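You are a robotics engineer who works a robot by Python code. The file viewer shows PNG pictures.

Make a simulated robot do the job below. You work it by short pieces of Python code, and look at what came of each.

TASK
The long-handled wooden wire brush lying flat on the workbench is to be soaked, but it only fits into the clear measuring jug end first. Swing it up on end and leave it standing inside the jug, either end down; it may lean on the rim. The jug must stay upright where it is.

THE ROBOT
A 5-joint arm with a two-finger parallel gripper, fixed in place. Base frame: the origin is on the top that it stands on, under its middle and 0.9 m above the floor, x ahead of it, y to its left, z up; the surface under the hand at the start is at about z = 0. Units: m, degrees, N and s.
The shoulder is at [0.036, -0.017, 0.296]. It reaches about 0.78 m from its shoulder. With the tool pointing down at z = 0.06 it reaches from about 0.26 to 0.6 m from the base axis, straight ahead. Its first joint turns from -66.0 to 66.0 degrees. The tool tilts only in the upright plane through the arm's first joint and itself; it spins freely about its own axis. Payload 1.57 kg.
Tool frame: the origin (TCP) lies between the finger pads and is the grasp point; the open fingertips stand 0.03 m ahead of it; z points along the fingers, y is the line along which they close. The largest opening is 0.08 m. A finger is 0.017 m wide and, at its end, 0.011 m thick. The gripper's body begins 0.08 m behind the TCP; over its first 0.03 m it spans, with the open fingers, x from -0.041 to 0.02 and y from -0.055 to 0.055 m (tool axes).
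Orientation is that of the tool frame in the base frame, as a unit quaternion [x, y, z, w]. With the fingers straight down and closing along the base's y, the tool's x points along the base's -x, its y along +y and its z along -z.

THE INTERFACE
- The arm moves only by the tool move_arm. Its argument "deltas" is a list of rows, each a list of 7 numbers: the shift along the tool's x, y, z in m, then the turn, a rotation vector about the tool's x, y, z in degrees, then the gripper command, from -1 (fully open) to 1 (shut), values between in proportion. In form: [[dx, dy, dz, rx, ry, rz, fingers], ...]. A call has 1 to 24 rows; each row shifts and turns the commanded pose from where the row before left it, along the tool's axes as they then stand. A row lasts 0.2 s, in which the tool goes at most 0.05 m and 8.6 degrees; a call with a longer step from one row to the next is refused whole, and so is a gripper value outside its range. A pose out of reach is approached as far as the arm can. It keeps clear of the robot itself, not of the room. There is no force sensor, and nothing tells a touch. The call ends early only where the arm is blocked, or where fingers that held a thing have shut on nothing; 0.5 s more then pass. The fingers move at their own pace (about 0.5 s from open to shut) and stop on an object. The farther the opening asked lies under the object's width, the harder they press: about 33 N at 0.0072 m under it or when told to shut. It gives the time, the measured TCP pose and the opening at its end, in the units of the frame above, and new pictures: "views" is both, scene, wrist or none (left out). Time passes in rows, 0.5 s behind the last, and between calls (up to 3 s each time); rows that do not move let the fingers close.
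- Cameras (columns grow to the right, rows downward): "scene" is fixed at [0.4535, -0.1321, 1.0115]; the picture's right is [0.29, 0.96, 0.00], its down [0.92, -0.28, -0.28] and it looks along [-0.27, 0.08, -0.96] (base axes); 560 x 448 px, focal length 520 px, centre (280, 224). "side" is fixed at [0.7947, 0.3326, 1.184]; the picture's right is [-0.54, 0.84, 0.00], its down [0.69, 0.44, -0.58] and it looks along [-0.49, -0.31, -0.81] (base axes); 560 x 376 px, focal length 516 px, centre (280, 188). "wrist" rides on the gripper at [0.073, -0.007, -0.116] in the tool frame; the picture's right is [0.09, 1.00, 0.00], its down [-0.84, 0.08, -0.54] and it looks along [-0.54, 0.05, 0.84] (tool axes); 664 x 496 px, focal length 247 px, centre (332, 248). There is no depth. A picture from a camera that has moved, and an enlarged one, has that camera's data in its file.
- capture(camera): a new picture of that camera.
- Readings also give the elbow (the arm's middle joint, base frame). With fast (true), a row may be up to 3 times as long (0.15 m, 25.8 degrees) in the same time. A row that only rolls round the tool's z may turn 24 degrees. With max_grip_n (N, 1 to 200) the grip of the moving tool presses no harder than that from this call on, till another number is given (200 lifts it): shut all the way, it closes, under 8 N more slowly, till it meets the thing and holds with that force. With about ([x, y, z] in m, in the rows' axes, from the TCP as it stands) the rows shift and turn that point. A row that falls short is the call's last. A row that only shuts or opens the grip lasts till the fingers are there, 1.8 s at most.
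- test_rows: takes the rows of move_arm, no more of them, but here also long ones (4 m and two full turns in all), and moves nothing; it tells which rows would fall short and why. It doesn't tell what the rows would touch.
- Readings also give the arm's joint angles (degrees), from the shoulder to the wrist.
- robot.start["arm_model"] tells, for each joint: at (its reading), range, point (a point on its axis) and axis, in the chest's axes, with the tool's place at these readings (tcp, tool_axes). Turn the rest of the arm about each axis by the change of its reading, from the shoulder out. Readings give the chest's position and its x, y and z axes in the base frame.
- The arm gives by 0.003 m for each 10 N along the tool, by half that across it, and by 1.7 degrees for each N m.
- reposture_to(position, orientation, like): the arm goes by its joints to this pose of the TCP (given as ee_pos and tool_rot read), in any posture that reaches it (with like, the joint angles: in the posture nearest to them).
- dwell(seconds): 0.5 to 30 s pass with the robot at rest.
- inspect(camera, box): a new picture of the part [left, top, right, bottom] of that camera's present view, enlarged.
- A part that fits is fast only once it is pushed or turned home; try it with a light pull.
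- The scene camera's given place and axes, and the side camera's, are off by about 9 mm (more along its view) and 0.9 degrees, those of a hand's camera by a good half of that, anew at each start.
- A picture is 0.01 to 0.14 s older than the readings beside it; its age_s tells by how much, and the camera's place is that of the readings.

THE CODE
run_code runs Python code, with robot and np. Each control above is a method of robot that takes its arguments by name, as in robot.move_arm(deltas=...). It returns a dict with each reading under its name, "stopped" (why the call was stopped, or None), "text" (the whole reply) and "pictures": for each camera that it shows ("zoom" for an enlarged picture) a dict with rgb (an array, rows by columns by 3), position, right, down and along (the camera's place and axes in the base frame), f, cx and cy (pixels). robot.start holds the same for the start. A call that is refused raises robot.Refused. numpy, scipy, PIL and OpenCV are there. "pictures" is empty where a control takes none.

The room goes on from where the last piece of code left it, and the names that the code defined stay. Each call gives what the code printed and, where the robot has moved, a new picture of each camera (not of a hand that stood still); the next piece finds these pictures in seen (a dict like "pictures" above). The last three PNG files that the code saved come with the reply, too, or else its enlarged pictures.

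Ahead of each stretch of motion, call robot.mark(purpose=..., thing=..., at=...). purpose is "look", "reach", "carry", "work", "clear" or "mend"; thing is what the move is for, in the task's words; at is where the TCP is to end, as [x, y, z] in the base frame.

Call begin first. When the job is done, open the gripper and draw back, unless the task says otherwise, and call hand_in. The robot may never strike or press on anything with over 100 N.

Request:
begin()

```text
The code runs in /workdir/runs/start0.
time_s: 0.0
ee_pos: [0.3077, -0.1495, 0.4638]
tool_rot: [0.0, 1.0, 0.0, 0.0]
opening: 0.0801
joint angles: [25.9, 0.4, 0.0, 69.6, 0.0, 110.1, -25.9]
elbow: [0.0581, -0.0303, 0.5515]
chest position: [-0.0011, 0.0008, 0.2947]
chest axes: [[1.0, 0.0004, 0.0], [-0.0004, 1.0, 0.0], [0.0, 0.0, 1.0]]
at 0 s; pictures: scene, wrist, side
```

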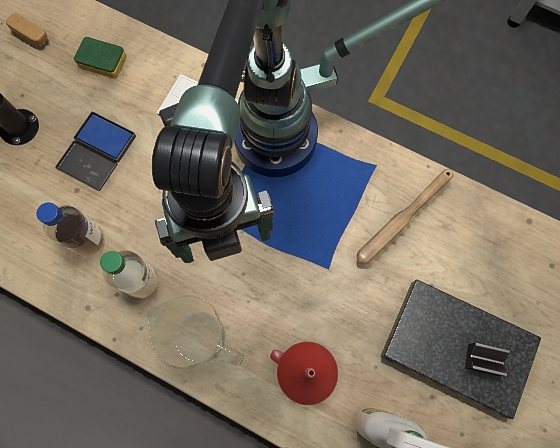

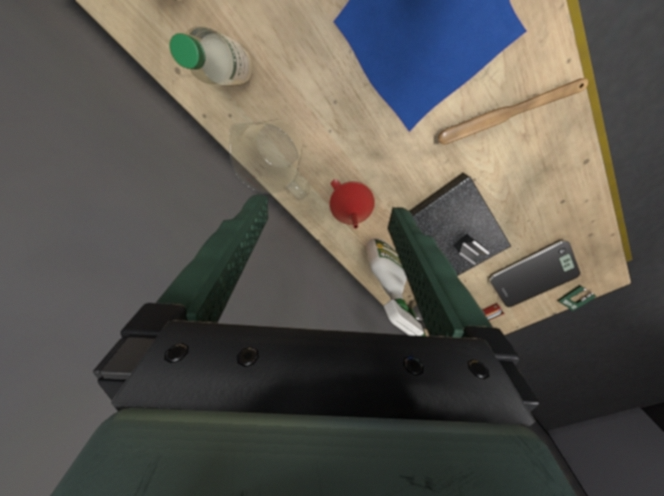

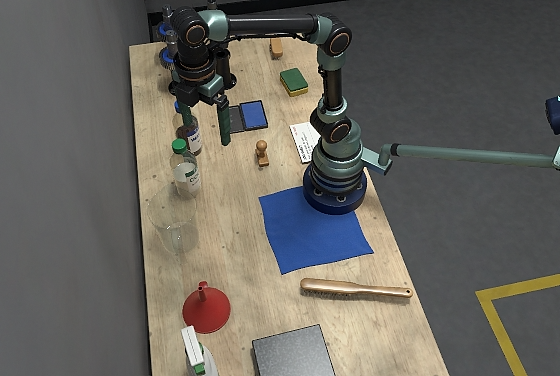

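```python
import json
s=robot.start
for k,v in s.items():
    if k not in('pictures',): print(k, v)
for k,p in s['pictures'].items():
    print(k,{a:b for a,b in p.items() if a!='rgb'})
from PIL import Image
a=robot.inspect(camera='scene',box=[340,155,470,275])
Image.fromarray(a['pictures']['zoom']['rgb']).save('a.png')
print({x:y for x,y in a['pictures']['zoom'].items() if x!='rgb'})
b=robot.inspect(camera='side',box=[290,250,420,330])
Image.fromarray(b['pictures']['zoom']['rgb']).save('b.png')
print({x:y for x,y in b['pictures']['zoom'].items() if x!='rgb'})
c=robot.inspect(camera='wrist',box=[420,50,600,180])
Image.fromarray(c['pictures']['zoom']['rgb']).save('c.png')
print({x:y for x,y in c['pictures']['zoom'].items() if x!='rgb'})
```

```text
stopped None
text time_s: 0.0
ee_pos: [0.3077, -0.1495, 0.4638]
tool_rot: [0.0, 1.0, 0.0, 0.0]
opening: 0.0801
joint angles: [25.9, 0.4, 0.0, 69.6, 0.0, 110.1, -25.9]
elbow: [0.0581, -0.0303, 0.5515]
chest position: [-0.0011, 0.0008, 0.2947]
chest axes: [[1.0, 0.0004, 0.0], [-0.0004, 1.0, 0.0], [0.0, 0.0, 1.0]]
time_s 0.0
ee_pos [0.3077, -0.1495, 0.4638]
tool_rot [0.0, 1.0, 0.0, 0.0]
opening 0.0801
joint angles [25.9, 0.4, 0.0, 69.6, 0.0, 110.1, -25.9]
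elbow [0.0581, -0.0303, 0.5515]
chest position [-0.0011, 0.0008, 0.2947]
chest axes [[1.0, 0.0004, 0.0], [-0.0004, 1.0, 0.0], [0.0, 0.0, 1.0]]
arm_model {'at': [25.9, 0.37, 0.0, 69.55, 0.0, 110.07, -25.9], 'range': [[-64.0, 64.0], [-84.0, 118.0], [0.0, 0.0], [2.0, 147.0], [0.0, 0.0], [-107.0, 124.0], [-172.0, 172.0]], 'point': [[0.0, 0.0, -0.106], [0.036, -0.0175, 0.0], [0.0364, -0.0177, 0.0773], [0.0589, -0.0286, 0.2575], [0.1333, -0.0647, 0.3131], [0.3071, -0.1491, 0.3837], [0.3071, -0.1491, 0.3237]], 'axis': [[0.0, 0.0, -1.0], [0.4368, 0.8996, 0.0], [0.0, 0.0, 0.0], [0.4368, 0.8996, 0.0], [0.0, 0.0, 0.0], [0.4368, 0.8996, 0.0], [0.0002, -0.0001, -1.0]], 'slides': [False, False, False, False, False, False, False], 'tcp': [0.3071, -0.1491, 0.1687], 'tool_axes': [[-1.0, -0.0001, -0.0002], [-0.0001, 1.0, -0.0001], [0.0002, -0.0001, -1.0]]}
scene {'position': array([ 0.4535, -0.1321,  1.0115]), 'right': array([0.2888, 0.9574, 0.    ]), 'down': array([ 0.9183, -0.277 , -0.2828]), 'along': array([-0.2708,  0.0817, -0.9592]), 'f': 520.2, 'cx': 280.0, 'cy': 224.0, 'age_s': 0.103}
wrist {'position': array([ 0.2345, -0.1563,  0.5824]), 'right': array([-9.300e-02,  9.957e-01,  8.000e-04]), 'down': array([0.8368, 0.0777, 0.542 ]), 'along': array([ 0.5395,  0.051 , -0.8404]), 'f': 246.7, 'cx': 332.0, 'cy': 248.0, 'age_s': 0.126}
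side {'position': array([0.7947, 0.3326, 1.184 ]), 'right': array([-0.54  ,  0.8417,  0.    ]), 'down': array([ 0.6854,  0.4397, -0.5804]), 'along': array([-0.4885, -0.3134, -0.8143]), 'f': 516.5, 'cx': 280.0, 'cy': 188.0, 'age_s': 0.11}
{'position': array([ 0.4535, -0.1321,  1.0115]), 'right': array([0.2888, 0.9574, 0.    ]), 'down': array([ 0.9183, -0.277 , -0.2828]), 'along': array([-0.2708,  0.0817, -0.9592]), 'f': 1942.1, 'cx': -186.7, 'cy': 257.6, 'age_s': 0.103}
{'position': array([0.7947, 0.3326, 1.184 ]), 'right': array([-0.54  ,  0.8417,  0.    ]), 'down': array([ 0.6854,  0.4397, -0.5804]), 'along': array([-0.4885, -0.3134, -0.8143]), 'f': 2225.0, 'cx': -43.1, 'cy': -251.4, 'age_s': 0.11}
{'position': array([ 0.2345, -0.1563,  0.5824]), 'right': array([-9.300e-02,  9.957e-01,  8.000e-04]), 'down': array([0.8368, 0.0777, 0.542 ]), 'along': array([ 0.5395,  0.051 , -0.8404]), 'f': 910.0, 'cx': -324.6, 'cy': 738.6, 'age_s': 0.126}
at 0 s; pictures: a.png, b.png, c.png
```

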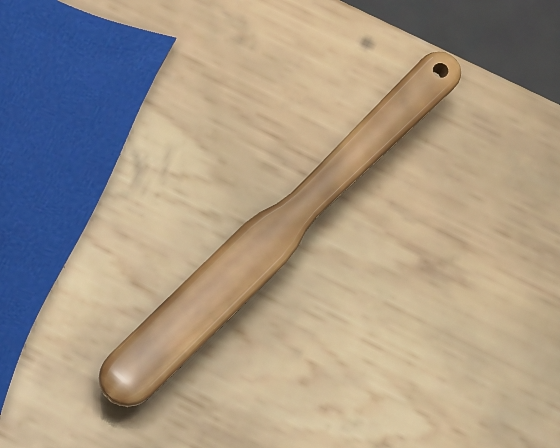

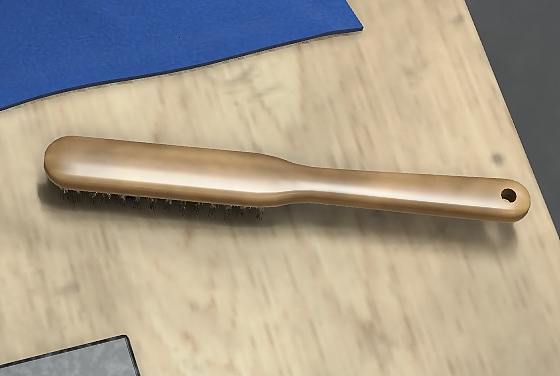

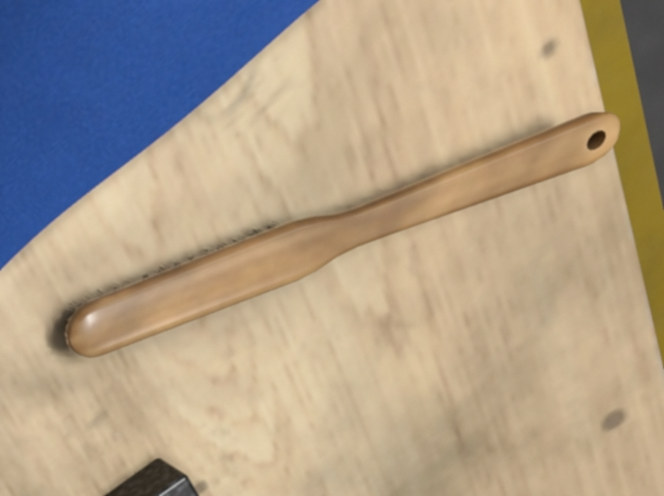

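```python
ZA,ZB,ZC=a['pictures']['zoom'],b['pictures']['zoom'],c['pictures']['zoom']
a=robot.inspect(camera='scene',box=[135,280,260,380])
Image.fromarray(a['pictures']['zoom']['rgb']).save('a.png')
b=robot.inspect(camera='side',box=[115,180,235,265])
Image.fromarray(b['pictures']['zoom']['rgb']).save('b.png')
c=robot.inspect(camera='wrist',box=[200,105,340,210])
Image.fromarray(c['pictures']['zoom']['rgb']).save('c.png')
JA,JB,JC=a['pictures']['zoom'],b['pictures']['zoom'],c['pictures']['zoom']
for z in (JA,JB,JC): print(z['rgb'].shape,{x:y for x,y in z.items() if x!='rgb'})
```

```text
(448, 560, 3) {'position': array([ 0.4535, -0.1321,  1.0115]), 'right': array([0.2888, 0.9574, 0.    ]), 'down': array([ 0.9183, -0.277 , -0.2828]), 'along': array([-0.2708,  0.0817, -0.9592]), 'f': 2330.6, 'cx': 649.6, 'cy': -250.9, 'age_s': 0.103}
(376, 560, 3) {'position': array([0.7947, 0.3326, 1.184 ]), 'right': array([-0.54  ,  0.8417,  0.    ]), 'down': array([ 0.6854,  0.4397, -0.5804]), 'along': array([-0.4885, -0.3134, -0.8143]), 'f': 2284.9, 'cx': 744.5, 'cy': 35.4, 'age_s': 0.11}
(496, 664, 3) {'position': array([ 0.2345, -0.1563,  0.5824]), 'right': array([-9.300e-02,  9.957e-01,  8.000e-04]), 'down': array([0.8368, 0.0777, 0.542 ]), 'along': array([ 0.5395,  0.051 , -0.8404]), 'f': 1165.3, 'cx': 624.9, 'cy': 675.5, 'age_s': 0.126}
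at 0 s; pictures: a.png, b.png, c.png
```

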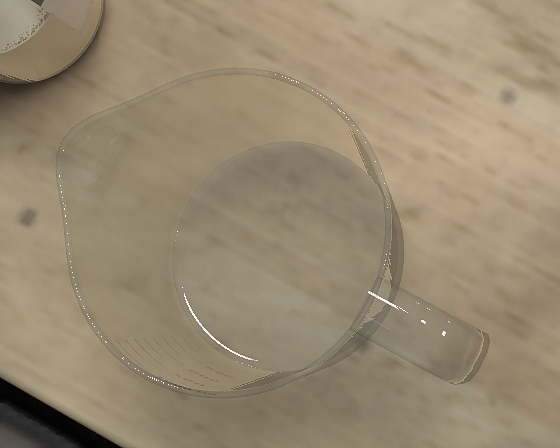

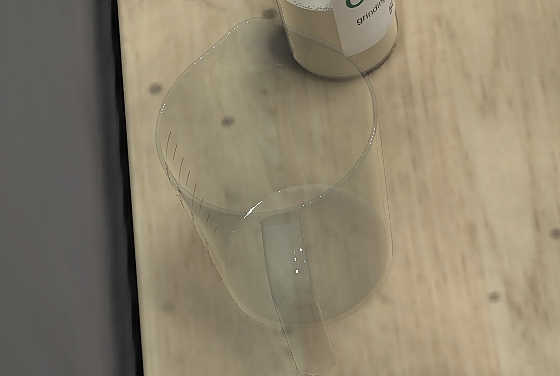

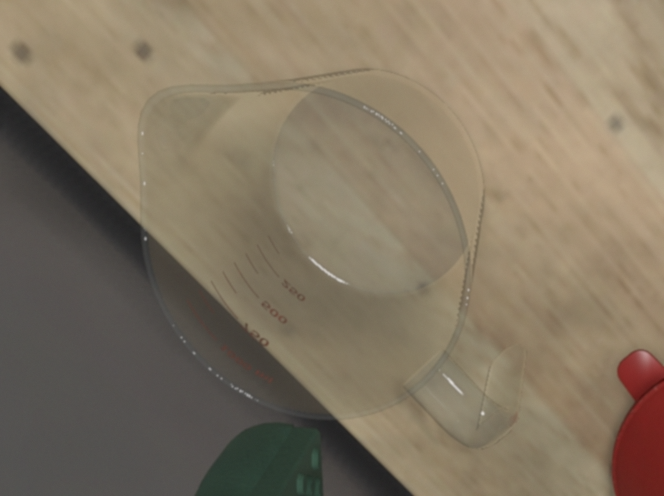

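```python
np.set_printoptions(precision=4,suppress=True)
def ray(c,u,v):
    d=np.array(c['along'])+np.array(c['right'])*(u-c['cx'])/c['f']+np.array(c['down'])*(v-c['cy'])/c['f']
    return np.array(c['position']),d/np.linalg.norm(d)
def onz(c,u,v,z=0):
    o,d=ray(c,u,v); return o+d*(z-o[2])/d[2]
def tri(*obs):
    A=np.zeros((3,3));b=np.zeros(3);R=[]
    for c,u,v in obs:
        o,d=ray(c,u,v);M=np.eye(3)-np.outer(d,d);A+=M;b+=M@o;R.append((o,M))
    p=np.linalg.solve(A,b)
    return p,np.array([np.linalg.norm(M@(p-o)) for o,M in R])
def proj(c,p):
    q=np.asarray(p)-c['position']
    z=q@c['along']
    return np.stack([c['cx']+c['f']*(q@c['right'])/z,c['cy']+c['f']*(q@c['down'])/z],-1)
print('hole',tri((ZA,440,70),(ZB,508.5,195),(ZC,596.5,140)))
print('head tip',tri((ZA,108,397),(ZB,45,160),(ZC,69,335)))
print('knot1',tri((ZA,367,43),(ZB,497,160),(ZC,548,48)))
print('cloth corner',tri((ZA,176,38),(ZB,363,29)))
print('knot jug1',tri((JA,27,216),(JB,228,121),(JC,143,50)))
print('knot jug2',tri((JA,508,96),(JB,494,297),(JC,615,123)))
for n,o in [('knot1',[(ZA,367,43),(ZB,497,160),(ZC,548,48)]),('kj1',[(JA,27,216),(JB,228,121),(JC,143,50)]),('kj2',[(JA,508,96),(JB,494,297),(JC,615,123)])]:
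    print(n,[onz(*x) for x in o])
print('jug rim c',tri((JA,228,232),(JB,267,120),(JC,305,250)))
print('jug bottom c',tri((JA,287,256),(JB,305,255),(JC,375,185)))
```

```text
hole (array([0.1817, 0.3119, 0.023 ]), array([0.0106, 0.0072, 0.0045]))
head tip (array([0.2989, 0.0796, 0.0091]), array([0.01  , 0.0069, 0.0038]))
knot1 (array([ 0.1422,  0.2967, -0.0199]), array([0.0106, 0.0076, 0.0042]))
cloth corner (array([ 0.0998,  0.1924, -0.033 ]), array([0.0079, 0.0079]))
knot jug1 (array([ 0.2985, -0.3666, -0.0151]), array([0.0109, 0.007 , 0.0045]))
knot jug2 (array([ 0.3086, -0.1522, -0.018 ]), array([0.0111, 0.0069, 0.0045]))
knot1 [array([0.1375, 0.2879, 0.    ]), array([0.1615, 0.2969, 0.    ]), array([0.1485, 0.2845, 0.    ])]
kj1 [array([ 0.2902, -0.3607,  0.    ]), array([ 0.3121, -0.3574,  0.    ]), array([ 0.3008, -0.3634,  0.    ])]
kj2 [array([ 0.3003, -0.15  ,  0.    ]), array([ 0.3231, -0.1451,  0.    ]), array([ 0.3107, -0.1533, -0.    ])]
jug rim c (array([ 0.3459, -0.2644,  0.1277]), array([0.0082, 0.0059, 0.0027]))
jug bottom c (array([ 0.3472, -0.2639, -0.0165]), array([0.011 , 0.0075, 0.0038]))
at 0 s; pictures: none, as the robot has not moved
```

```python
import cv2
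def mosaic(cam,n=4):
    base=robot.capture(camera=cam)['pictures'][cam]
    H,W=base['rgb'].shape[:2]
    out=np.zeros((H*n,W*n,3),np.uint8)
    for i in range(n):
        for j in range(n):
            z=robot.inspect(camera=cam,box=[j*W//n,i*H//n,(j+1)*W//n,(i+1)*H//n])['pictures']['zoom']
            assert z['rgb'].shape[:2]==(H,W)
            out[i*H:(i+1)*H,j*W:(j+1)*W]=z['rgb']
            if i==j==1: print(cam,z['f'],z['cx']+j*W,z['cy']+i*H)
    m=dict(base);m['rgb']=out;m['f']=z['f'];m['cx']=base['cx']*n;m['cy']=base['cy']*n
    return m
MS=mosaic('scene');MD=mosaic('side');MW=mosaic('wrist')
Image.fromarray(MS['rgb']).save('ms.png');Image.fromarray(MD['rgb']).save('md.png');Image.fromarray(MW['rgb']).save('mw.png')
```

```text
scene 2080.9 1120.0 896.0
side 2066.1 1120.0 752.0
wrist 986.8 1328.0 992.0
at 0 s; pictures: none, as the robot has not moved
```

View /workdir/runs/start0/ms.png

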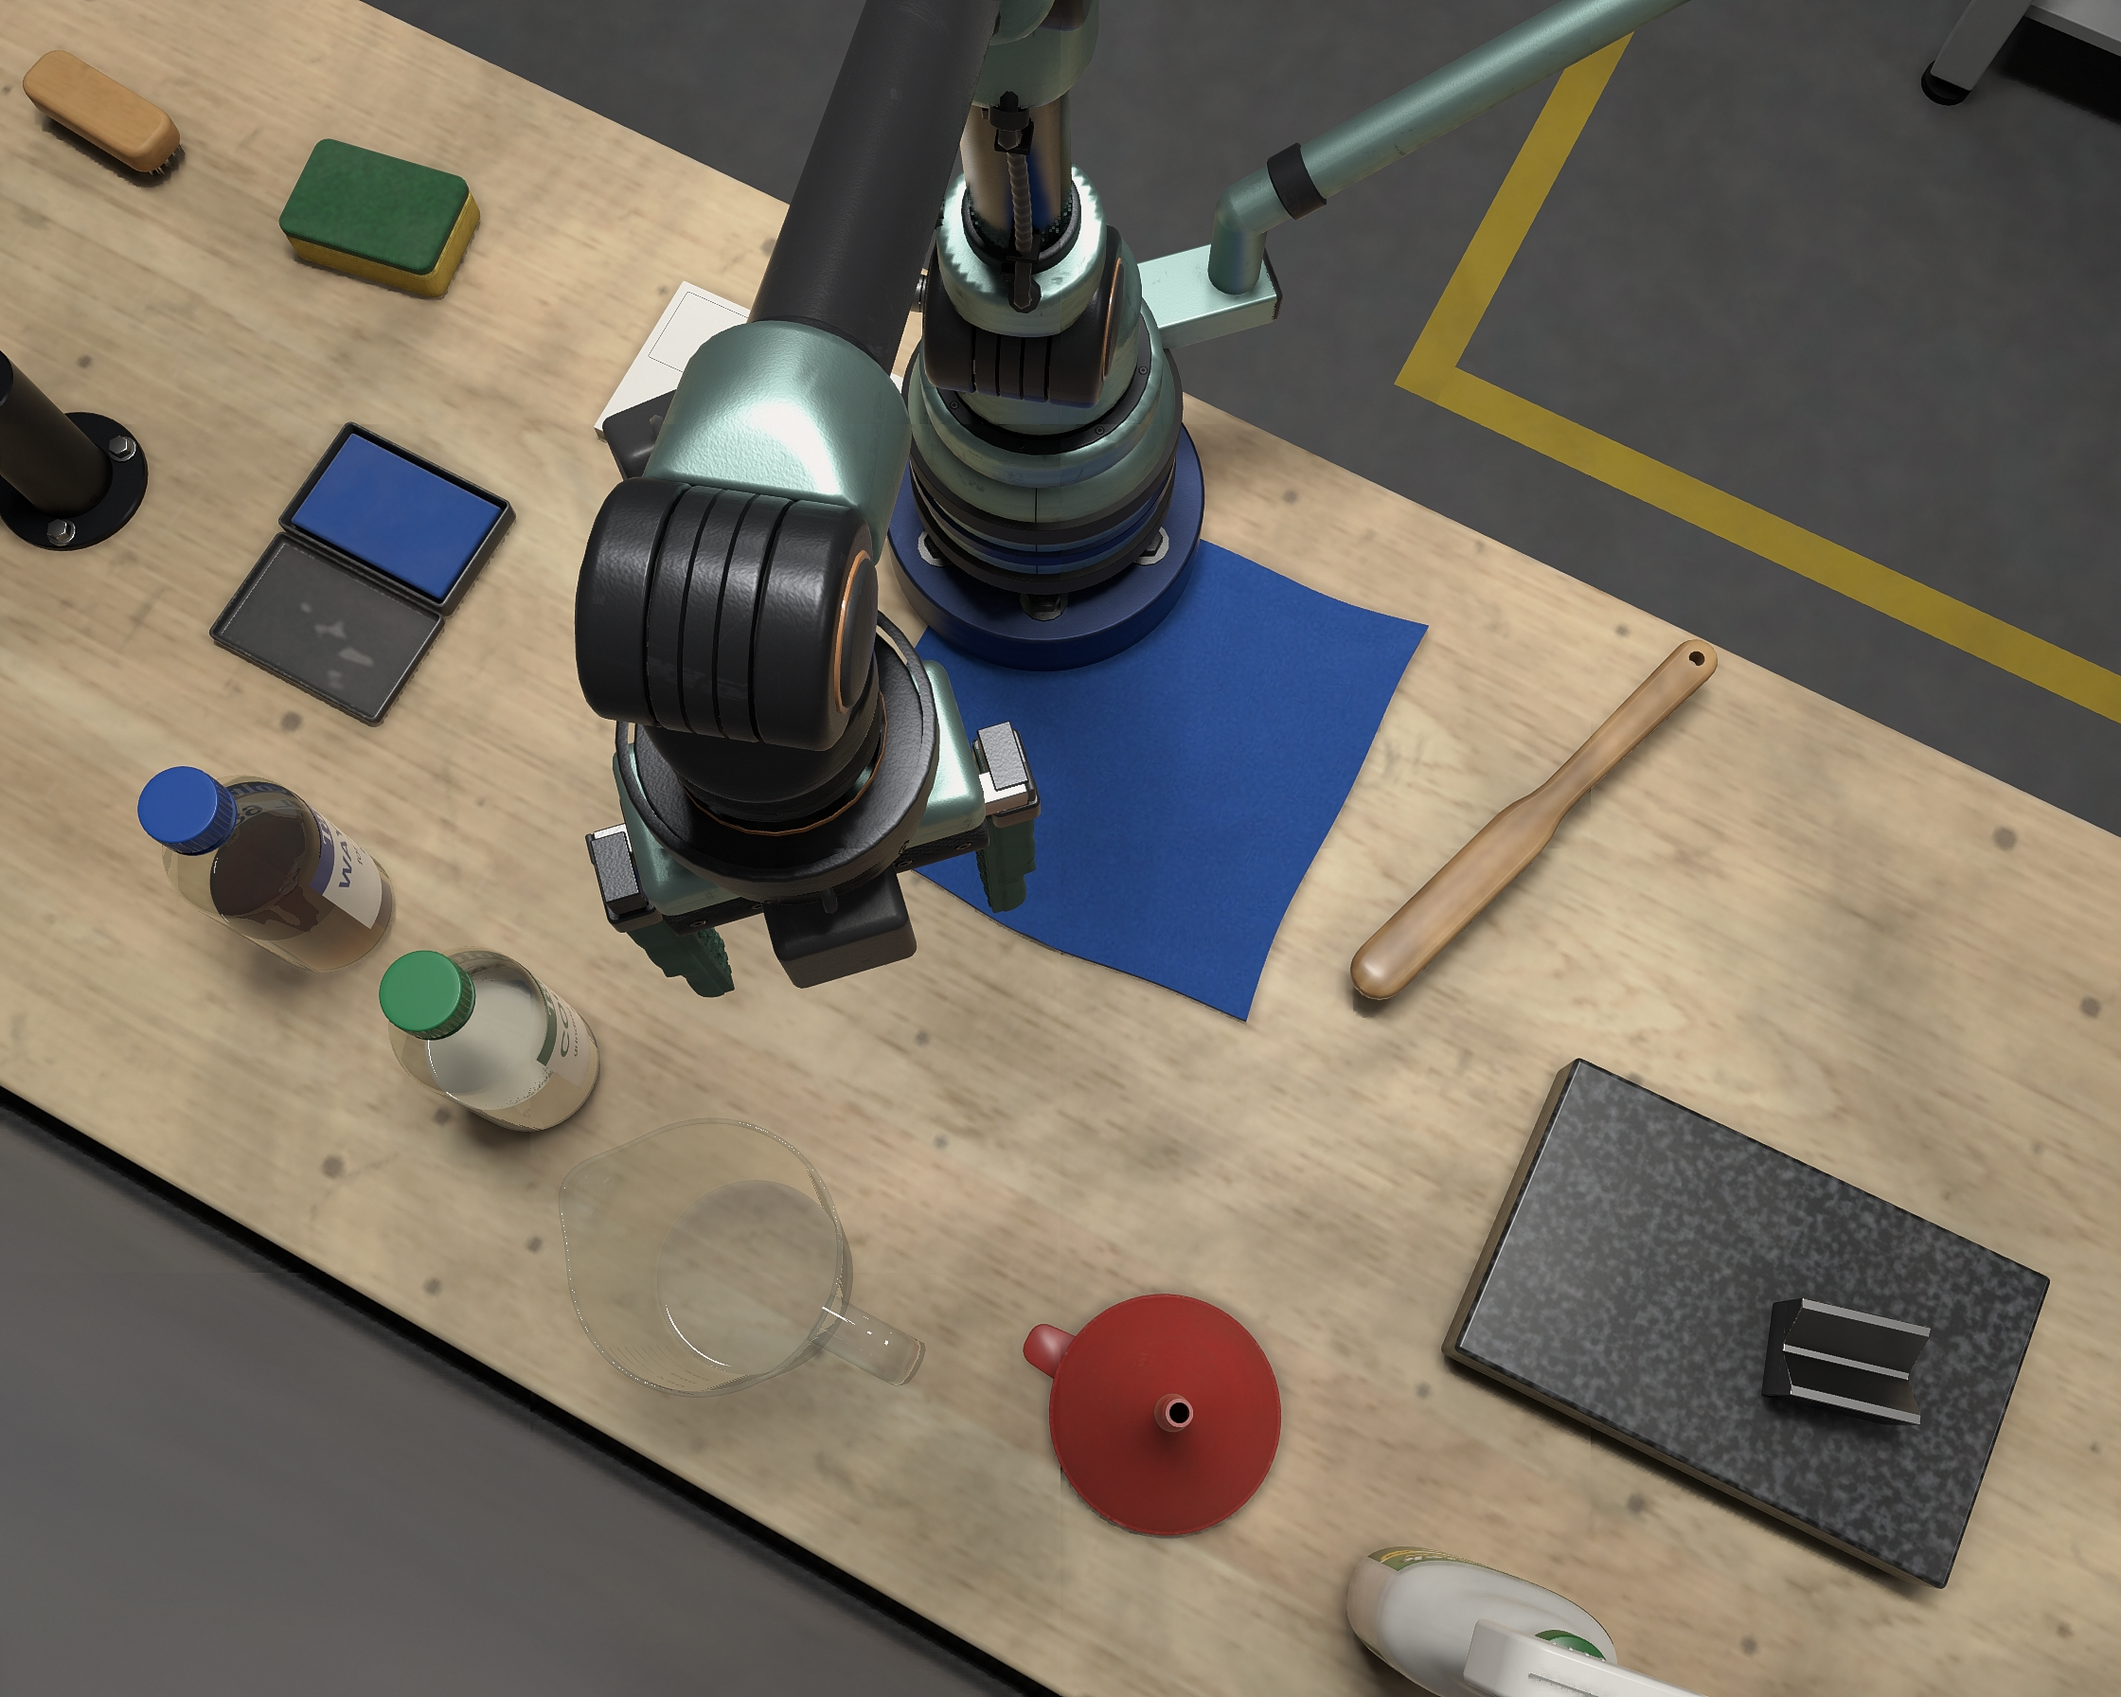

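View /workdir/runs/start0/md.png

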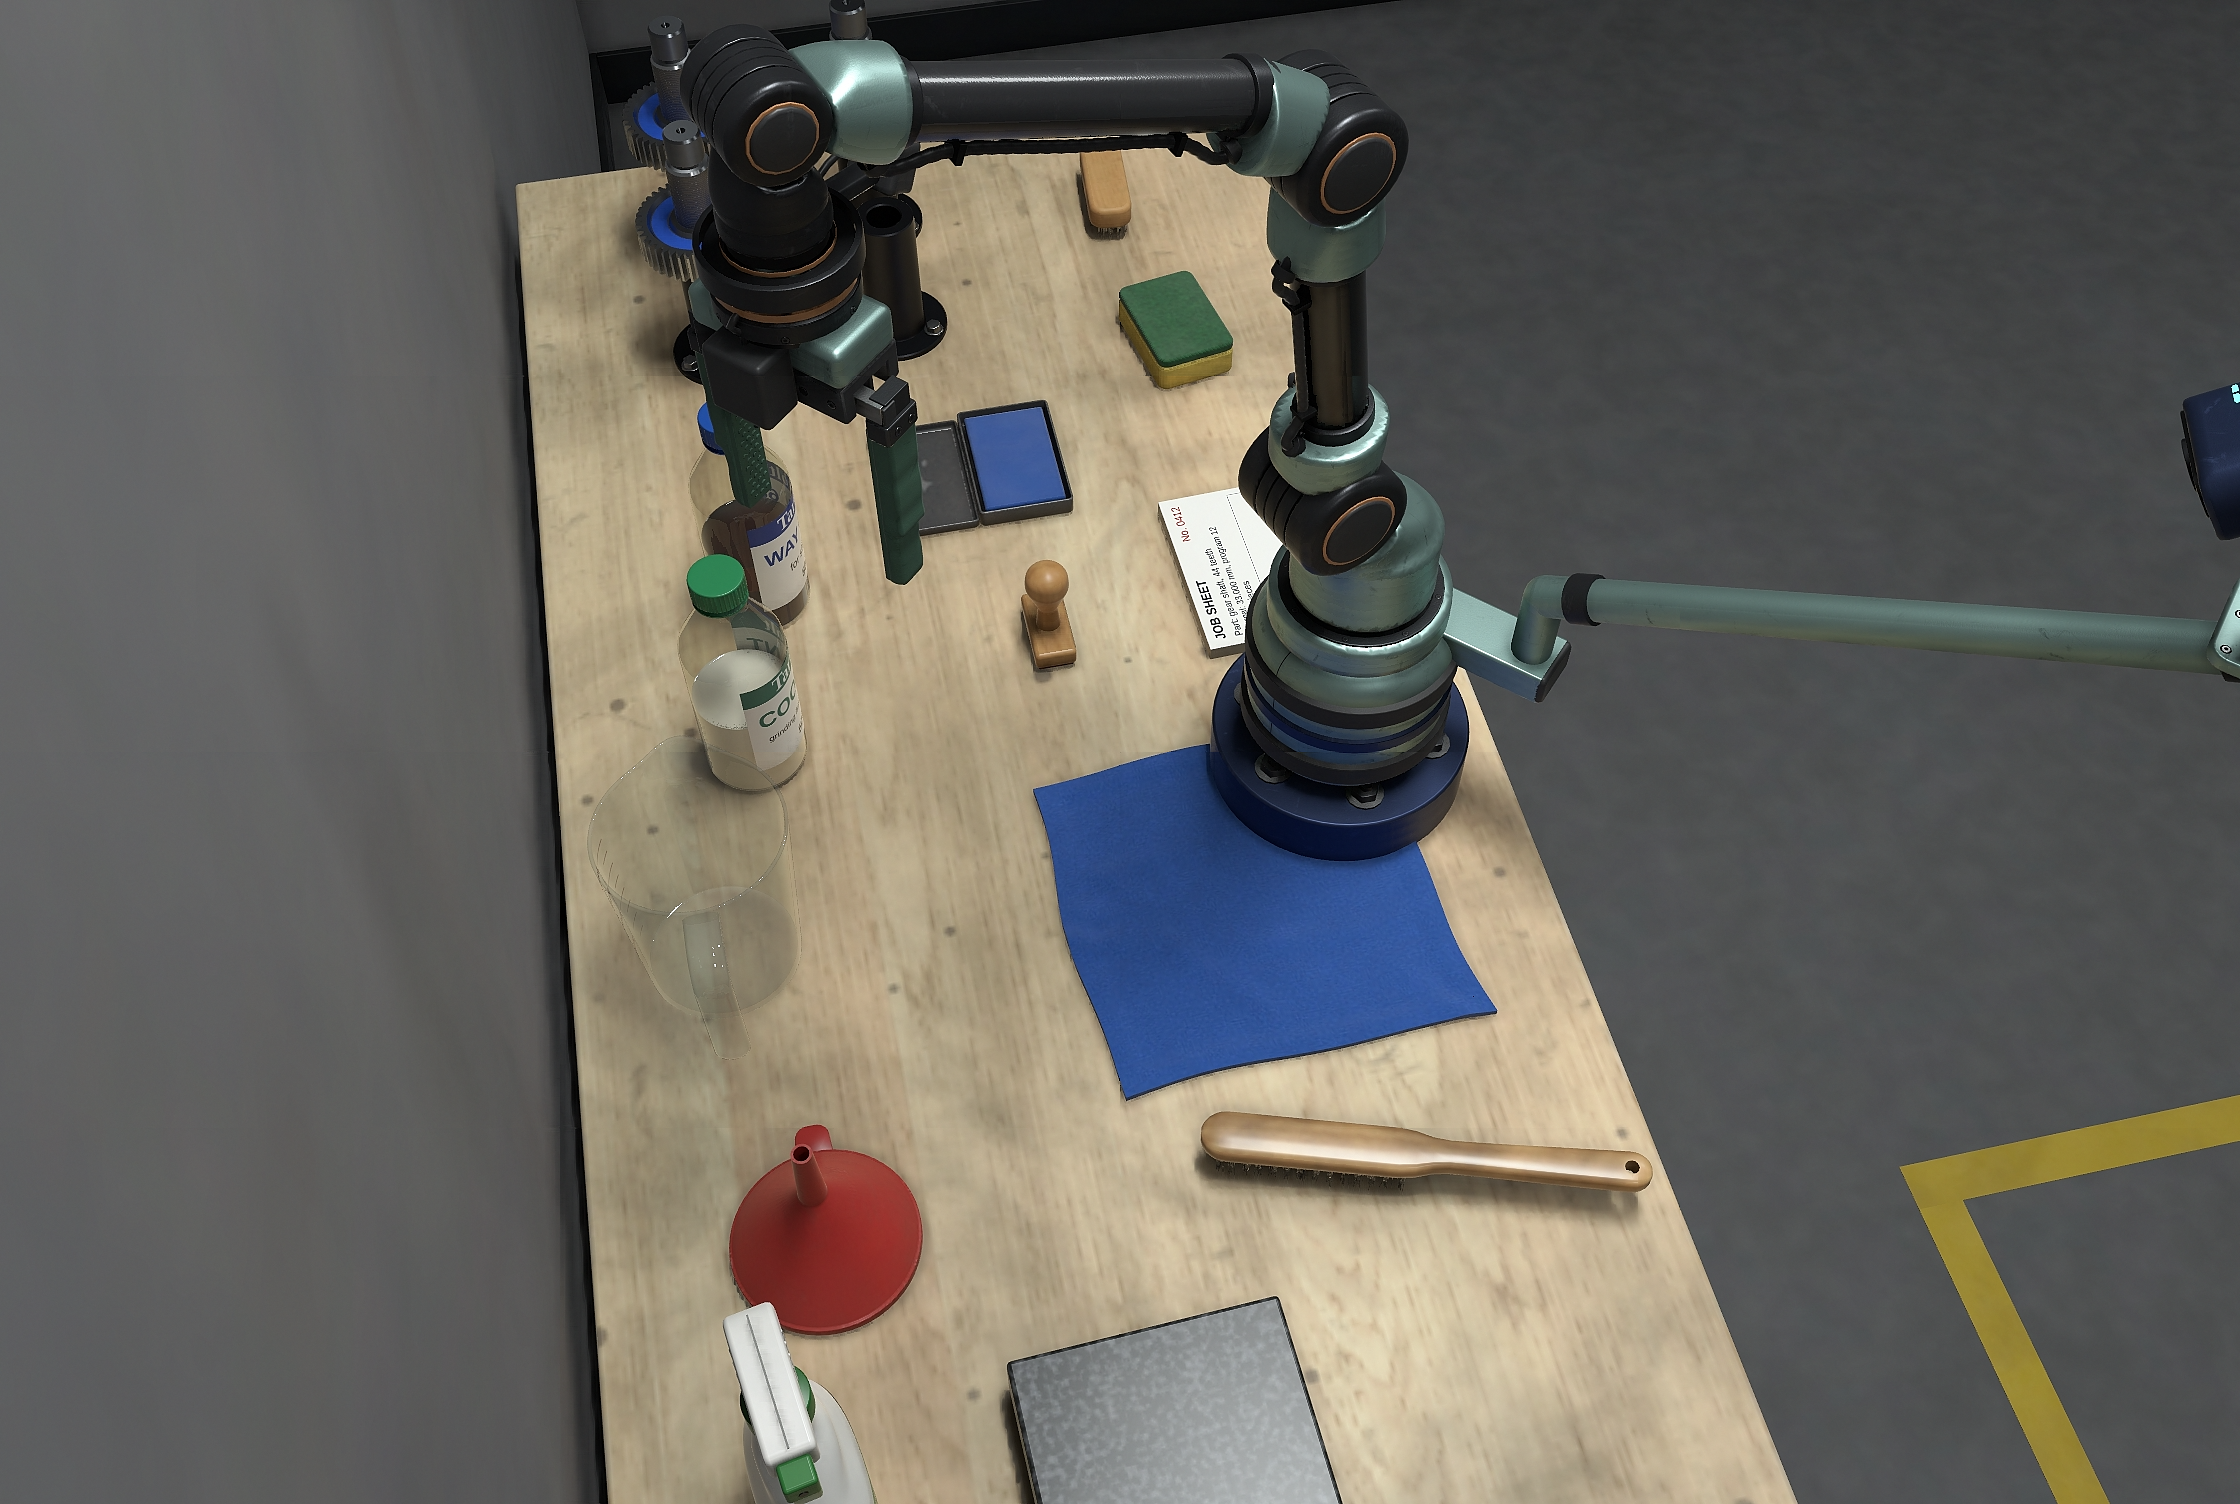

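View /workdir/runs/start0/mw.png

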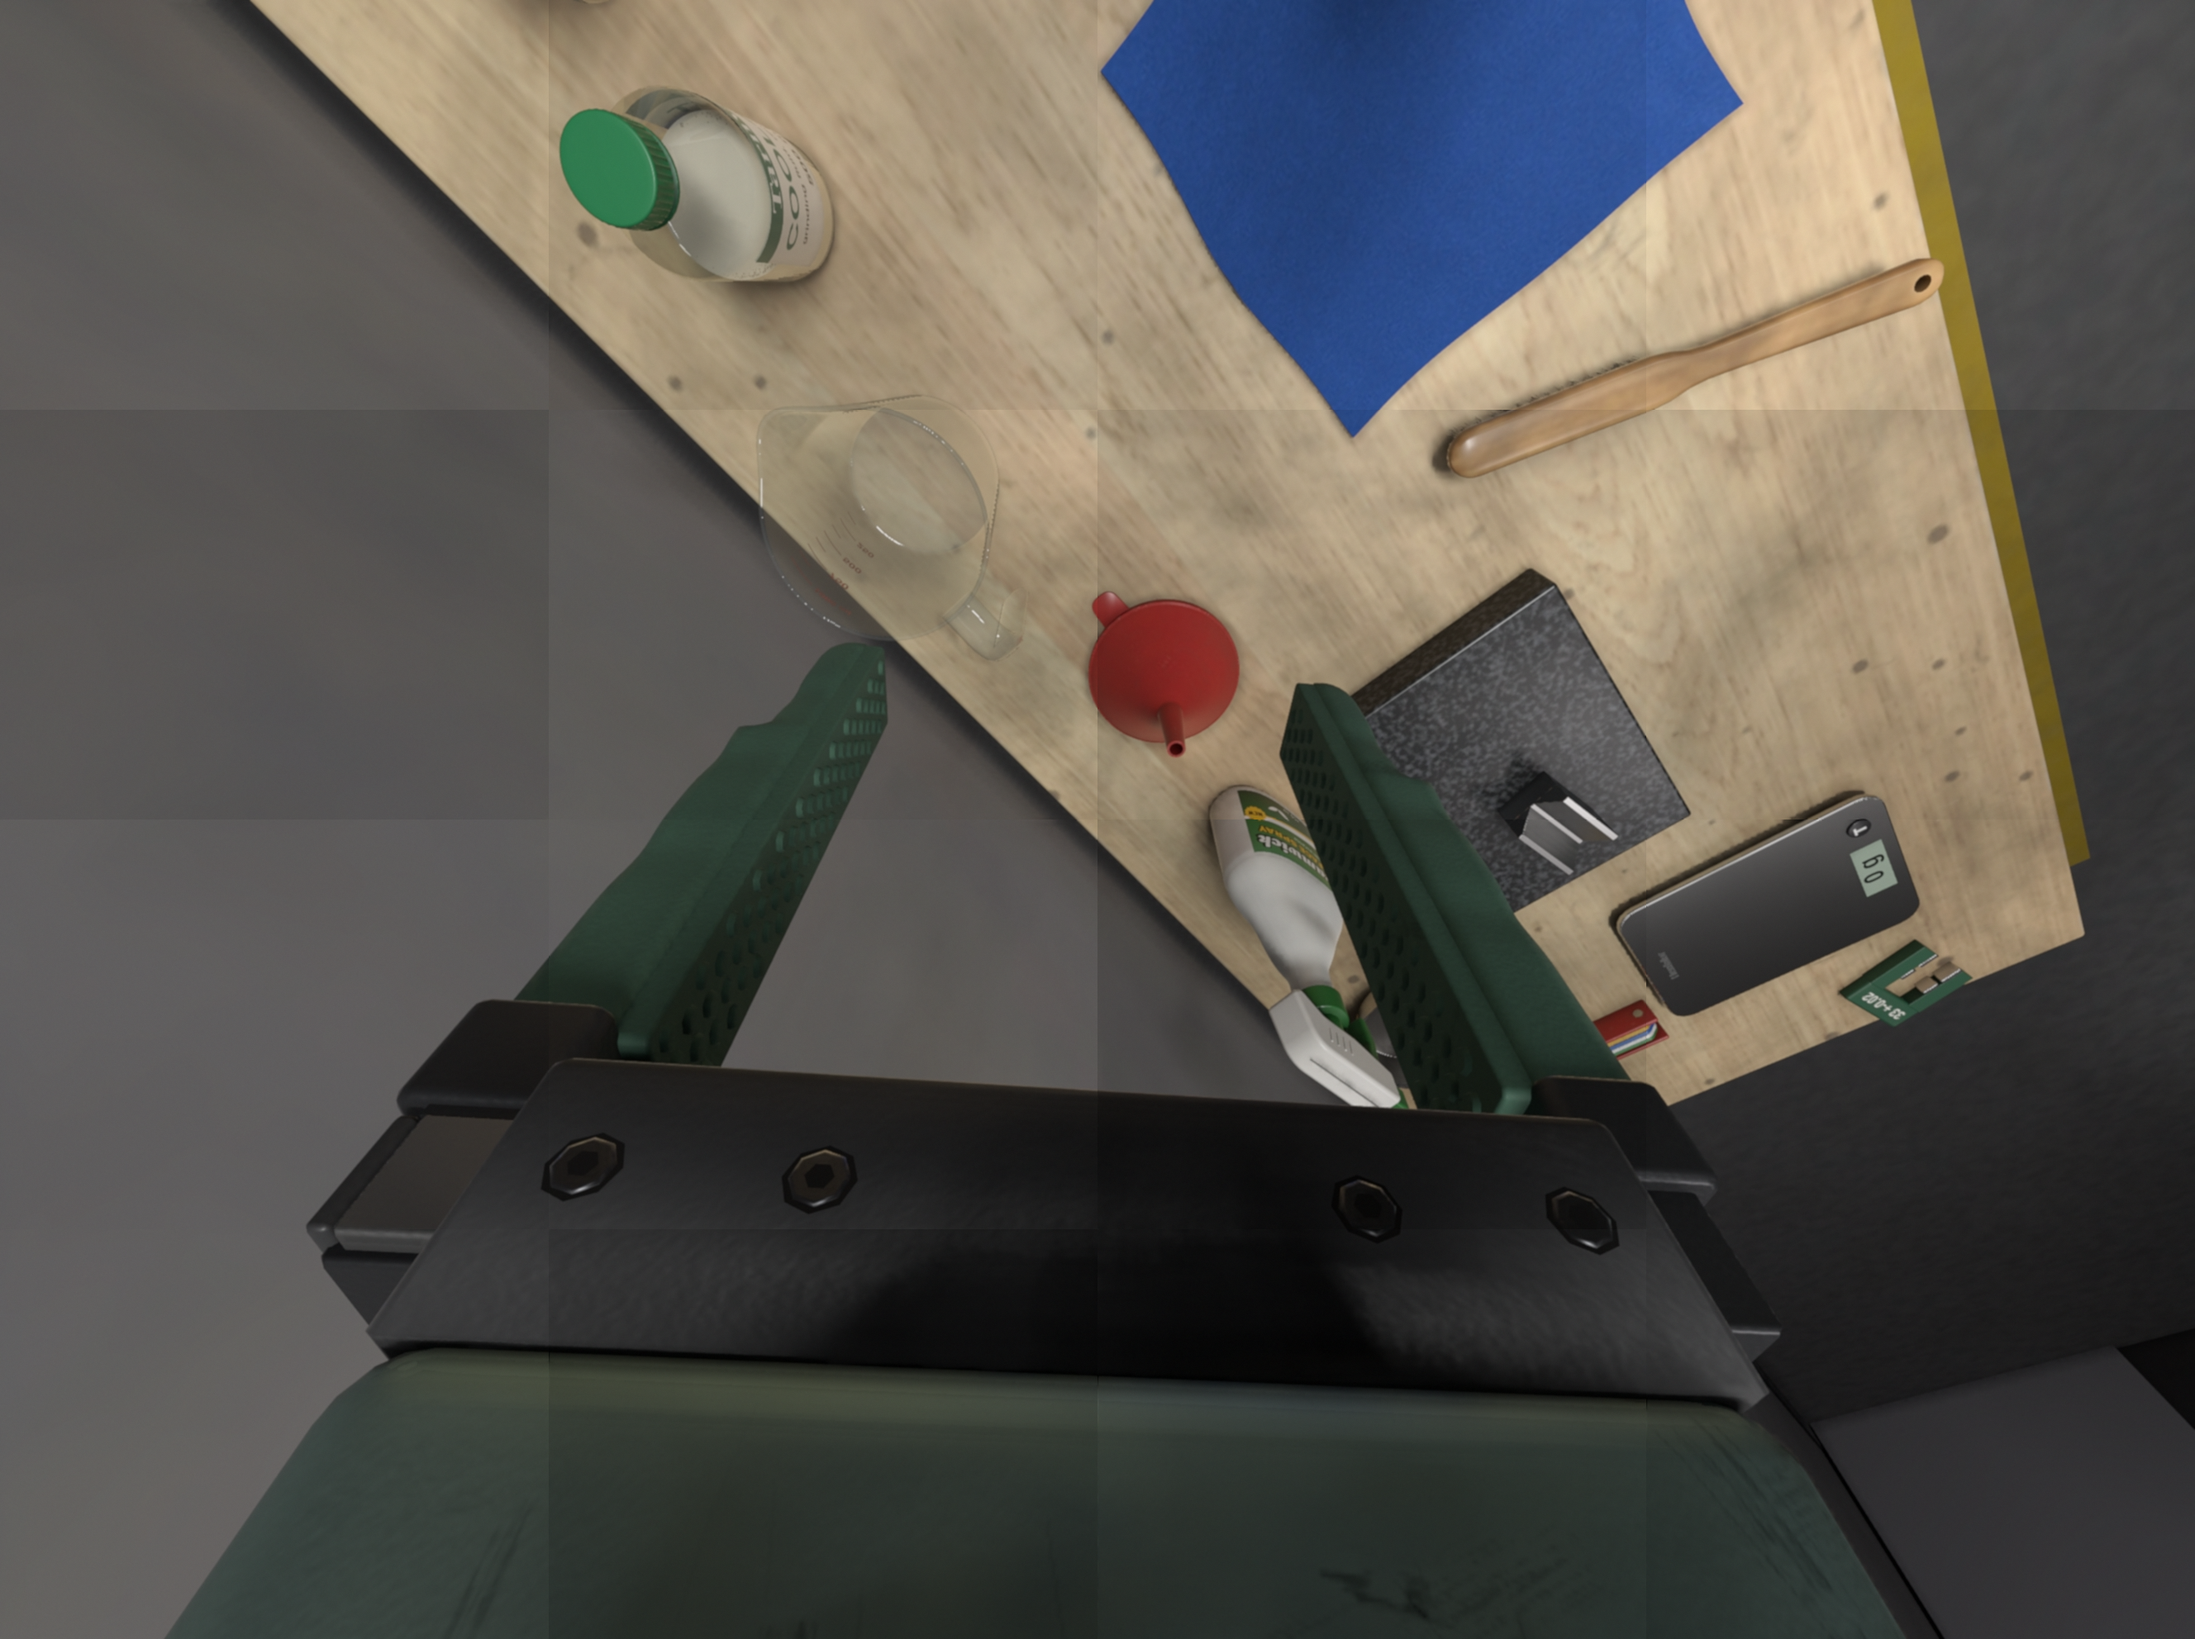

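```python
from PIL import ImageDraw
def crop(m,box,sc,name,pts=None,grid=50):
    im=Image.fromarray(m['rgb']).crop(box); im=im.resize((int(im.width*sc),int(im.height*sc)),Image.BICUBIC)
    d=ImageDraw.Draw(im)
    if pts is not None:
        for u,v in pts:
            x=(u-box[0])*sc;y=(v-box[1])*sc
            d.ellipse([x-1.5,y-1.5,x+1.5,y+1.5],fill=(255,0,0))
    im.save(name)
def gam(m,g=0.6):
    m=dict(m);m['rgb']=(255*(m['rgb']/255.)**g).astype(np.uint8);return m
crop(gam(MS),(900,380,1320,740),2.5,'a.png')
crop(gam(MD),(1180,620,1500,880),3,'b.png')
crop(gam(MS),(600,720,1120,1080),2,'c.png')
```

```text
at 0 s; pictures: a.png, b.png, c.png
```

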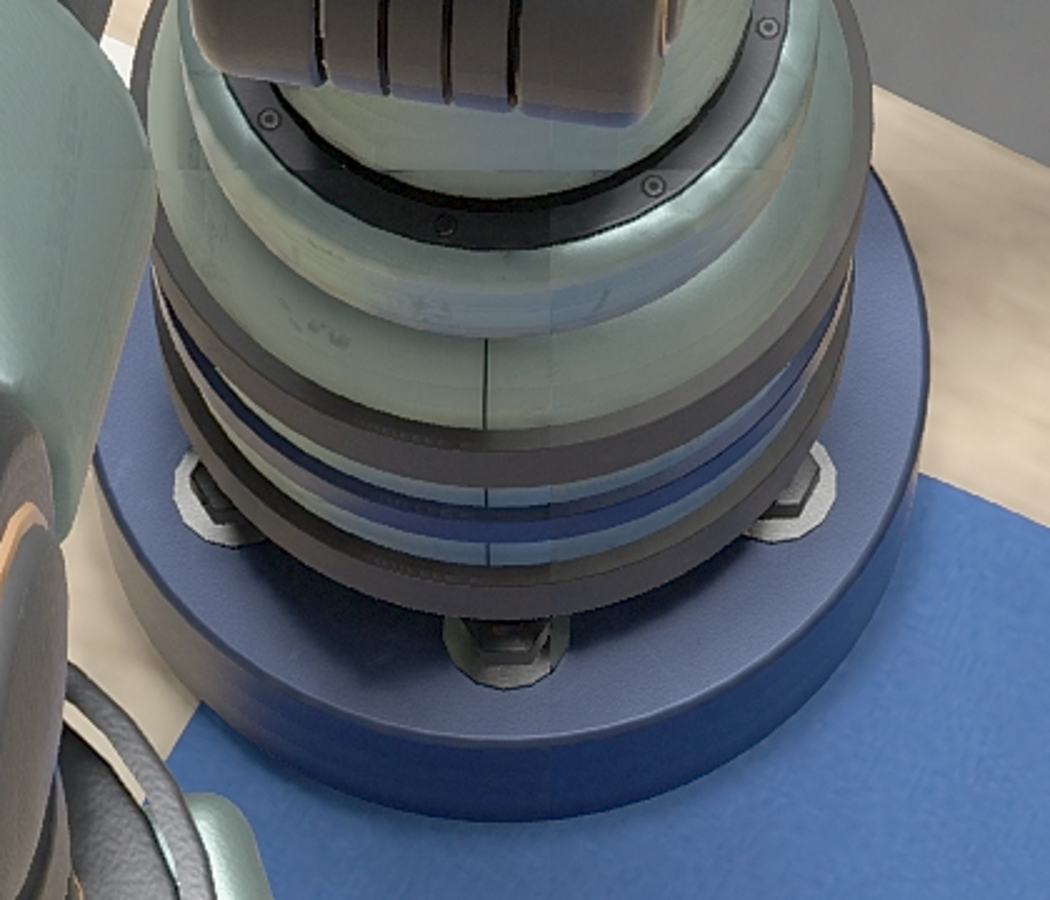

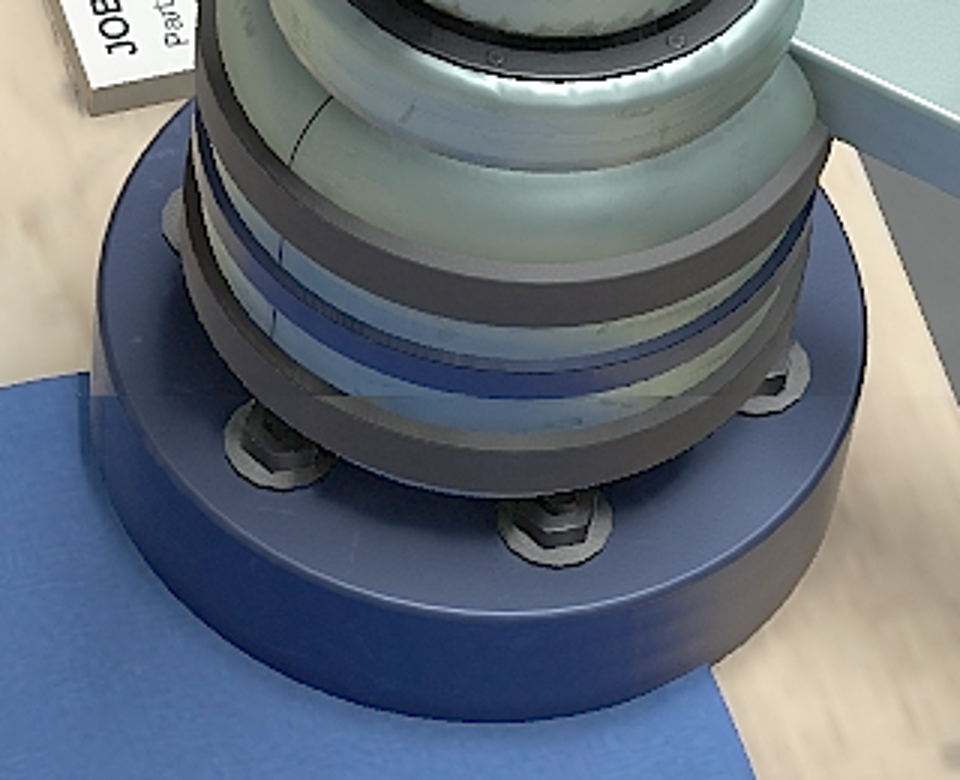

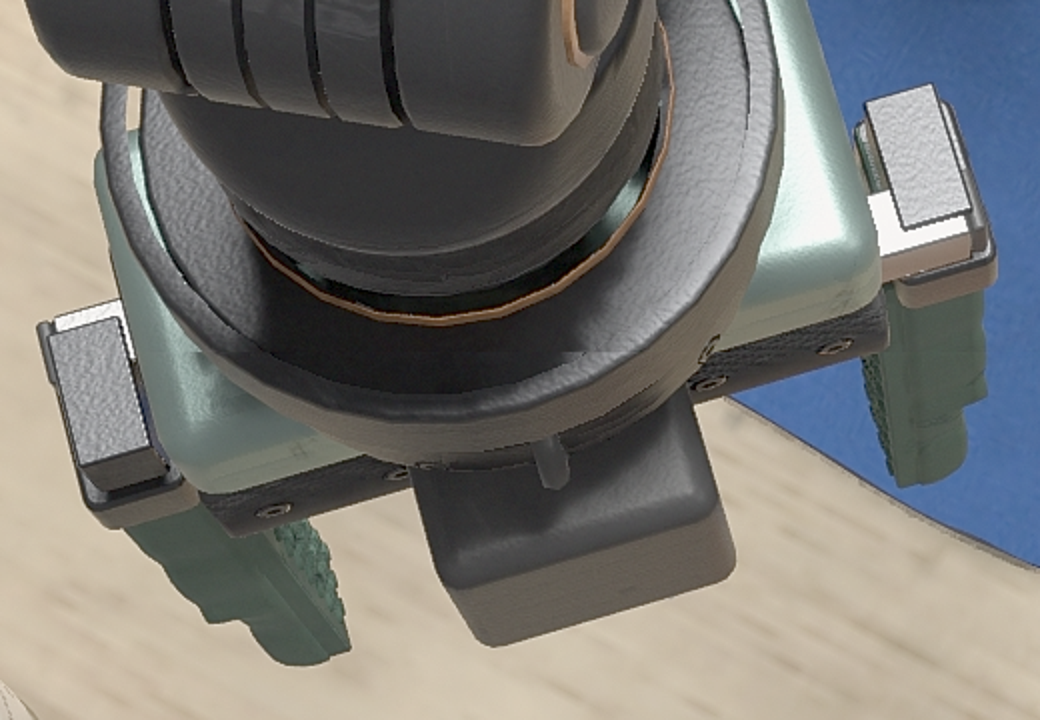

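```python
from scipy.optimize import least_squares
from scipy.spatial.transform import Rotation as Rot
ss=2240/2156; sw=2656/2212
S=lambda u,v:(0,u*ss,v*ss); D=lambda u,v:(1,u,v); Wv=lambda u,v:(2,u*sw,v*sw)
P={ # name:(obs, z or None)
'k1':([S(1648,640),D(1622,1133),Wv(1894,203)],0),
'k2':([S(956,1161),D(893,988),Wv(1099,437)],0),
'k3':([S(937,1055),D(950,931),Wv(1116,340)],0),
'k4':([S(543,1265),D(653,829),Wv(766,385)],0),
'k5':([S(439,1307),D(587,800),Wv(680,386)],0),
'k6':([S(338,1185),D(617,705),Wv(592,236)],0),
'k7':([S(1311,504),D(1499,872)],0),
'k8':([S(296,733),D(853,505)],0),
'k9':([S(86,367),D(966,282)],0),
'k10':([S(1446,1413),D(973,1394)],0),
'k11':([S(2037,852),Wv(1953,538)],0),
'k12':([S(2124,1023),Wv(1874,671)],0),
'c1':([S(1452,636),D(1497,1011),Wv(1756,104)],None),
'c2':([S(1267,1037),D(1127,1098),Wv(1363,441)],None),
'c3':([D(1033,789),Wv(1109,72)],None),
'fun':([S(1198,1436),D(801,1154),Wv(1185,754)],None),
'cap':([S(428,1007),D(715,575),Wv(613,170)],None),
'hole':([S(1724,668),D(1632,1166),Wv(1937,286)],None),
'f1':([S(1418,390),D(1899,1167)],-0.9),
'f2':([S(1480,373),D(1964,1200)],-0.9),
'gr':([S(1605,1077),D(1277,1298),Wv(1567,590)],None),
}
cams0=[MS,MD,MW]
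def adj(c,x):
    R=np.array([c['right'],c['down'],c['along']]).T
    U,_,Vt=np.linalg.svd(R);R=U@Vt
    R=Rot.from_rotvec(x[3:6]).as_matrix()@R
    d=dict(c);d.update(position=c['position']+x[:3],right=R[:,0],down=R[:,1],along=R[:,2]);return d
names=list(P)
p0=[tri(*[(cams0[i],u,v) for i,u,v in P[n][0]])[0] for n in names]
topS=[(900+u/2.5,380+v/2.5) for u,v in [(875,170),(915,255),(930,360),(915,470),(860,580),(760,675),(640,728),(520,743),(380,725),(260,668),(160,578),(97,460)]]
botS=[(900+u/2.5,380+v/2.5) for u,v in [(300,772),(400,808),(520,820),(650,800),(780,730)]]
topD=[(1180+u/3,620+v/3) for u,v in [(190,100),(125,185),(98,300),(130,425),(220,530),(350,595),(500,617),(650,595),(780,520),(850,420),(867,320),(822,190)]]
botD=[(1180+u/3,620+v/3) for u,v in [(160,575),(300,680),(500,722),(650,695)]]
tcp0=np.array(s['ee_pos'])
def res(x,ret=False):
    cams=[adj(c,x[6*i:6*i+6]) for i,c in enumerate(cams0)]
    r=[]
    for i in range(3):
        k=1 if i<2 else .55
        r+=list(x[6*i:6*i+3]/(0.007*k))+list(x[6*i+3:6*i+6]/(np.radians(.6)*k))
    Rb,hb,o1,o2,o3,fw=x[18:24]
    pts=x[24:].reshape(-1,3)
    for n,p in zip(names,pts):
        for i,u,v in P[n][0]: r+=list((proj(cams[i],p)-[u,v])/1.2)
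        if P[n][1] is not None: r.append((p[2]-P[n][1])/(0.0005 if P[n][1]==0 else .003))
    for i,L,z in ((0,topS,hb),(1,topD,hb),(0,botS,0.002),(1,botD,0.002)):
        for u,v in L: r.append((np.linalg.norm(onz(cams[i],u,v,z)[:2])-Rb)/0.001)
    # joint caps
    ax=np.array([.4368,.8996,0]);ch=np.array([0,0,.2955])
    for pt,o,uv in (([0.036,-0.0175,0],o1,(1360,531)),([0.0589,-0.0286,.2575],o2,(1360,172)),([.3071,-.1491,.3837],o3,(783,137))):
        r+=list((proj(cams[1],ch+pt+ax*o)-uv)/5)
    # fingertips
    tc=np.array([.3074,-.1493,.464])
    for i,dx,dy,uv in ((0,1,-1,(600+350/2,720+650/2)),(0,1,1,(600+897/2,720+487/2)),
                    (2,-1,-1,(890*sw,655*sw)),(2,1,-1,(895*sw,728*sw)),(2,-1,1,(1308*sw,690*sw)),(2,1,1,(1290*sw,762*sw))):
        r+=list((proj(cams[i],tc+[dx*fw,dy*.04,-.03])-uv)/6)
    r.append((fw-.0085)/.001)
    return (cams,pts) if ret else np.array(r)
x0=np.r_[np.zeros(18),.08,.035,.04,.04,.04,.0085,np.ravel(p0)]
sol=least_squares(res,x0,loss='soft_l1',x_scale=0.01)
x=sol.x;print(x[:18].reshape(3,6)*[1,1,1,57.3,57.3,57.3],x[18:24])
rr=res(x);print(np.round(rr[:18],1),np.round(rr[-19:],1),np.abs(rr).max(),rr.std())
cams,pts=res(x,True)
for n,p in zip(names,pts):print(n,p)
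XC=x[:18].reshape(3,6).copy(); CS,CD,CW=cams
KN={n:p for n,p in zip(names,pts)}
```

```text
[[ 0.0066 -0.0016  0.0043  0.0876 -0.4671 -0.0285]
 [-0.0068 -0.0079 -0.0079  0.0764  0.2405  0.1409]
 [ 0.0041  0.0018  0.0014  0.085   0.037   0.0646]] [0.0868 0.0443 0.0367 0.0297 0.024  0.0079]
[ 0.9 -0.2  0.6  0.1 -0.8 -0.  -1.  -1.1 -1.1  0.1  0.4  0.2  1.1  0.5
  0.4  0.3  0.1  0.2] [-0.1  0.1 -0.   0.  -0.1  0.   0.5  0.1 -0.1  0.6  0.6 -0.2  0.3  0.2
 -0.7  0.1 -0.5 -0.1 -0.6] 1.3143091190600253 0.4018783437926665
k1 [ 0.1515  0.2888 -0.0001]
k2 [ 0.3149 -0.1504 -0.    ]
k3 [ 0.26   -0.1448 -0.    ]
k4 [ 0.3049 -0.3612 -0.    ]
k5 [ 0.3105 -0.415  -0.    ]
k6 [ 0.2369 -0.4514 -0.    ]
k7 [ 0.0213  0.1386 -0.    ]
k8 [-0.0077 -0.4267 -0.    ]
k9 [-0.2594 -0.4995 -0.    ]
k10 [ 0.5028  0.0456 -0.    ]
k11 [0.3229 0.4424 0.    ]
k12 [ 0.4207  0.4469 -0.0001]
c1 [0.1191 0.186  0.0036]
c2 [0.3005 0.0197 0.004 ]
c3 [ 0.1391 -0.1609  0.0045]
fun [ 0.4755 -0.0811  0.123 ]
cap [ 0.2161 -0.3414  0.1909]
hole [0.19   0.3042 0.0405]
f1 [-0.4611  0.5311 -0.8994]
f2 [-0.4622  0.6026 -0.9001]
gr [0.3731 0.1682 0.0382]
at 0 s; pictures: none, as the robot has not moved
```

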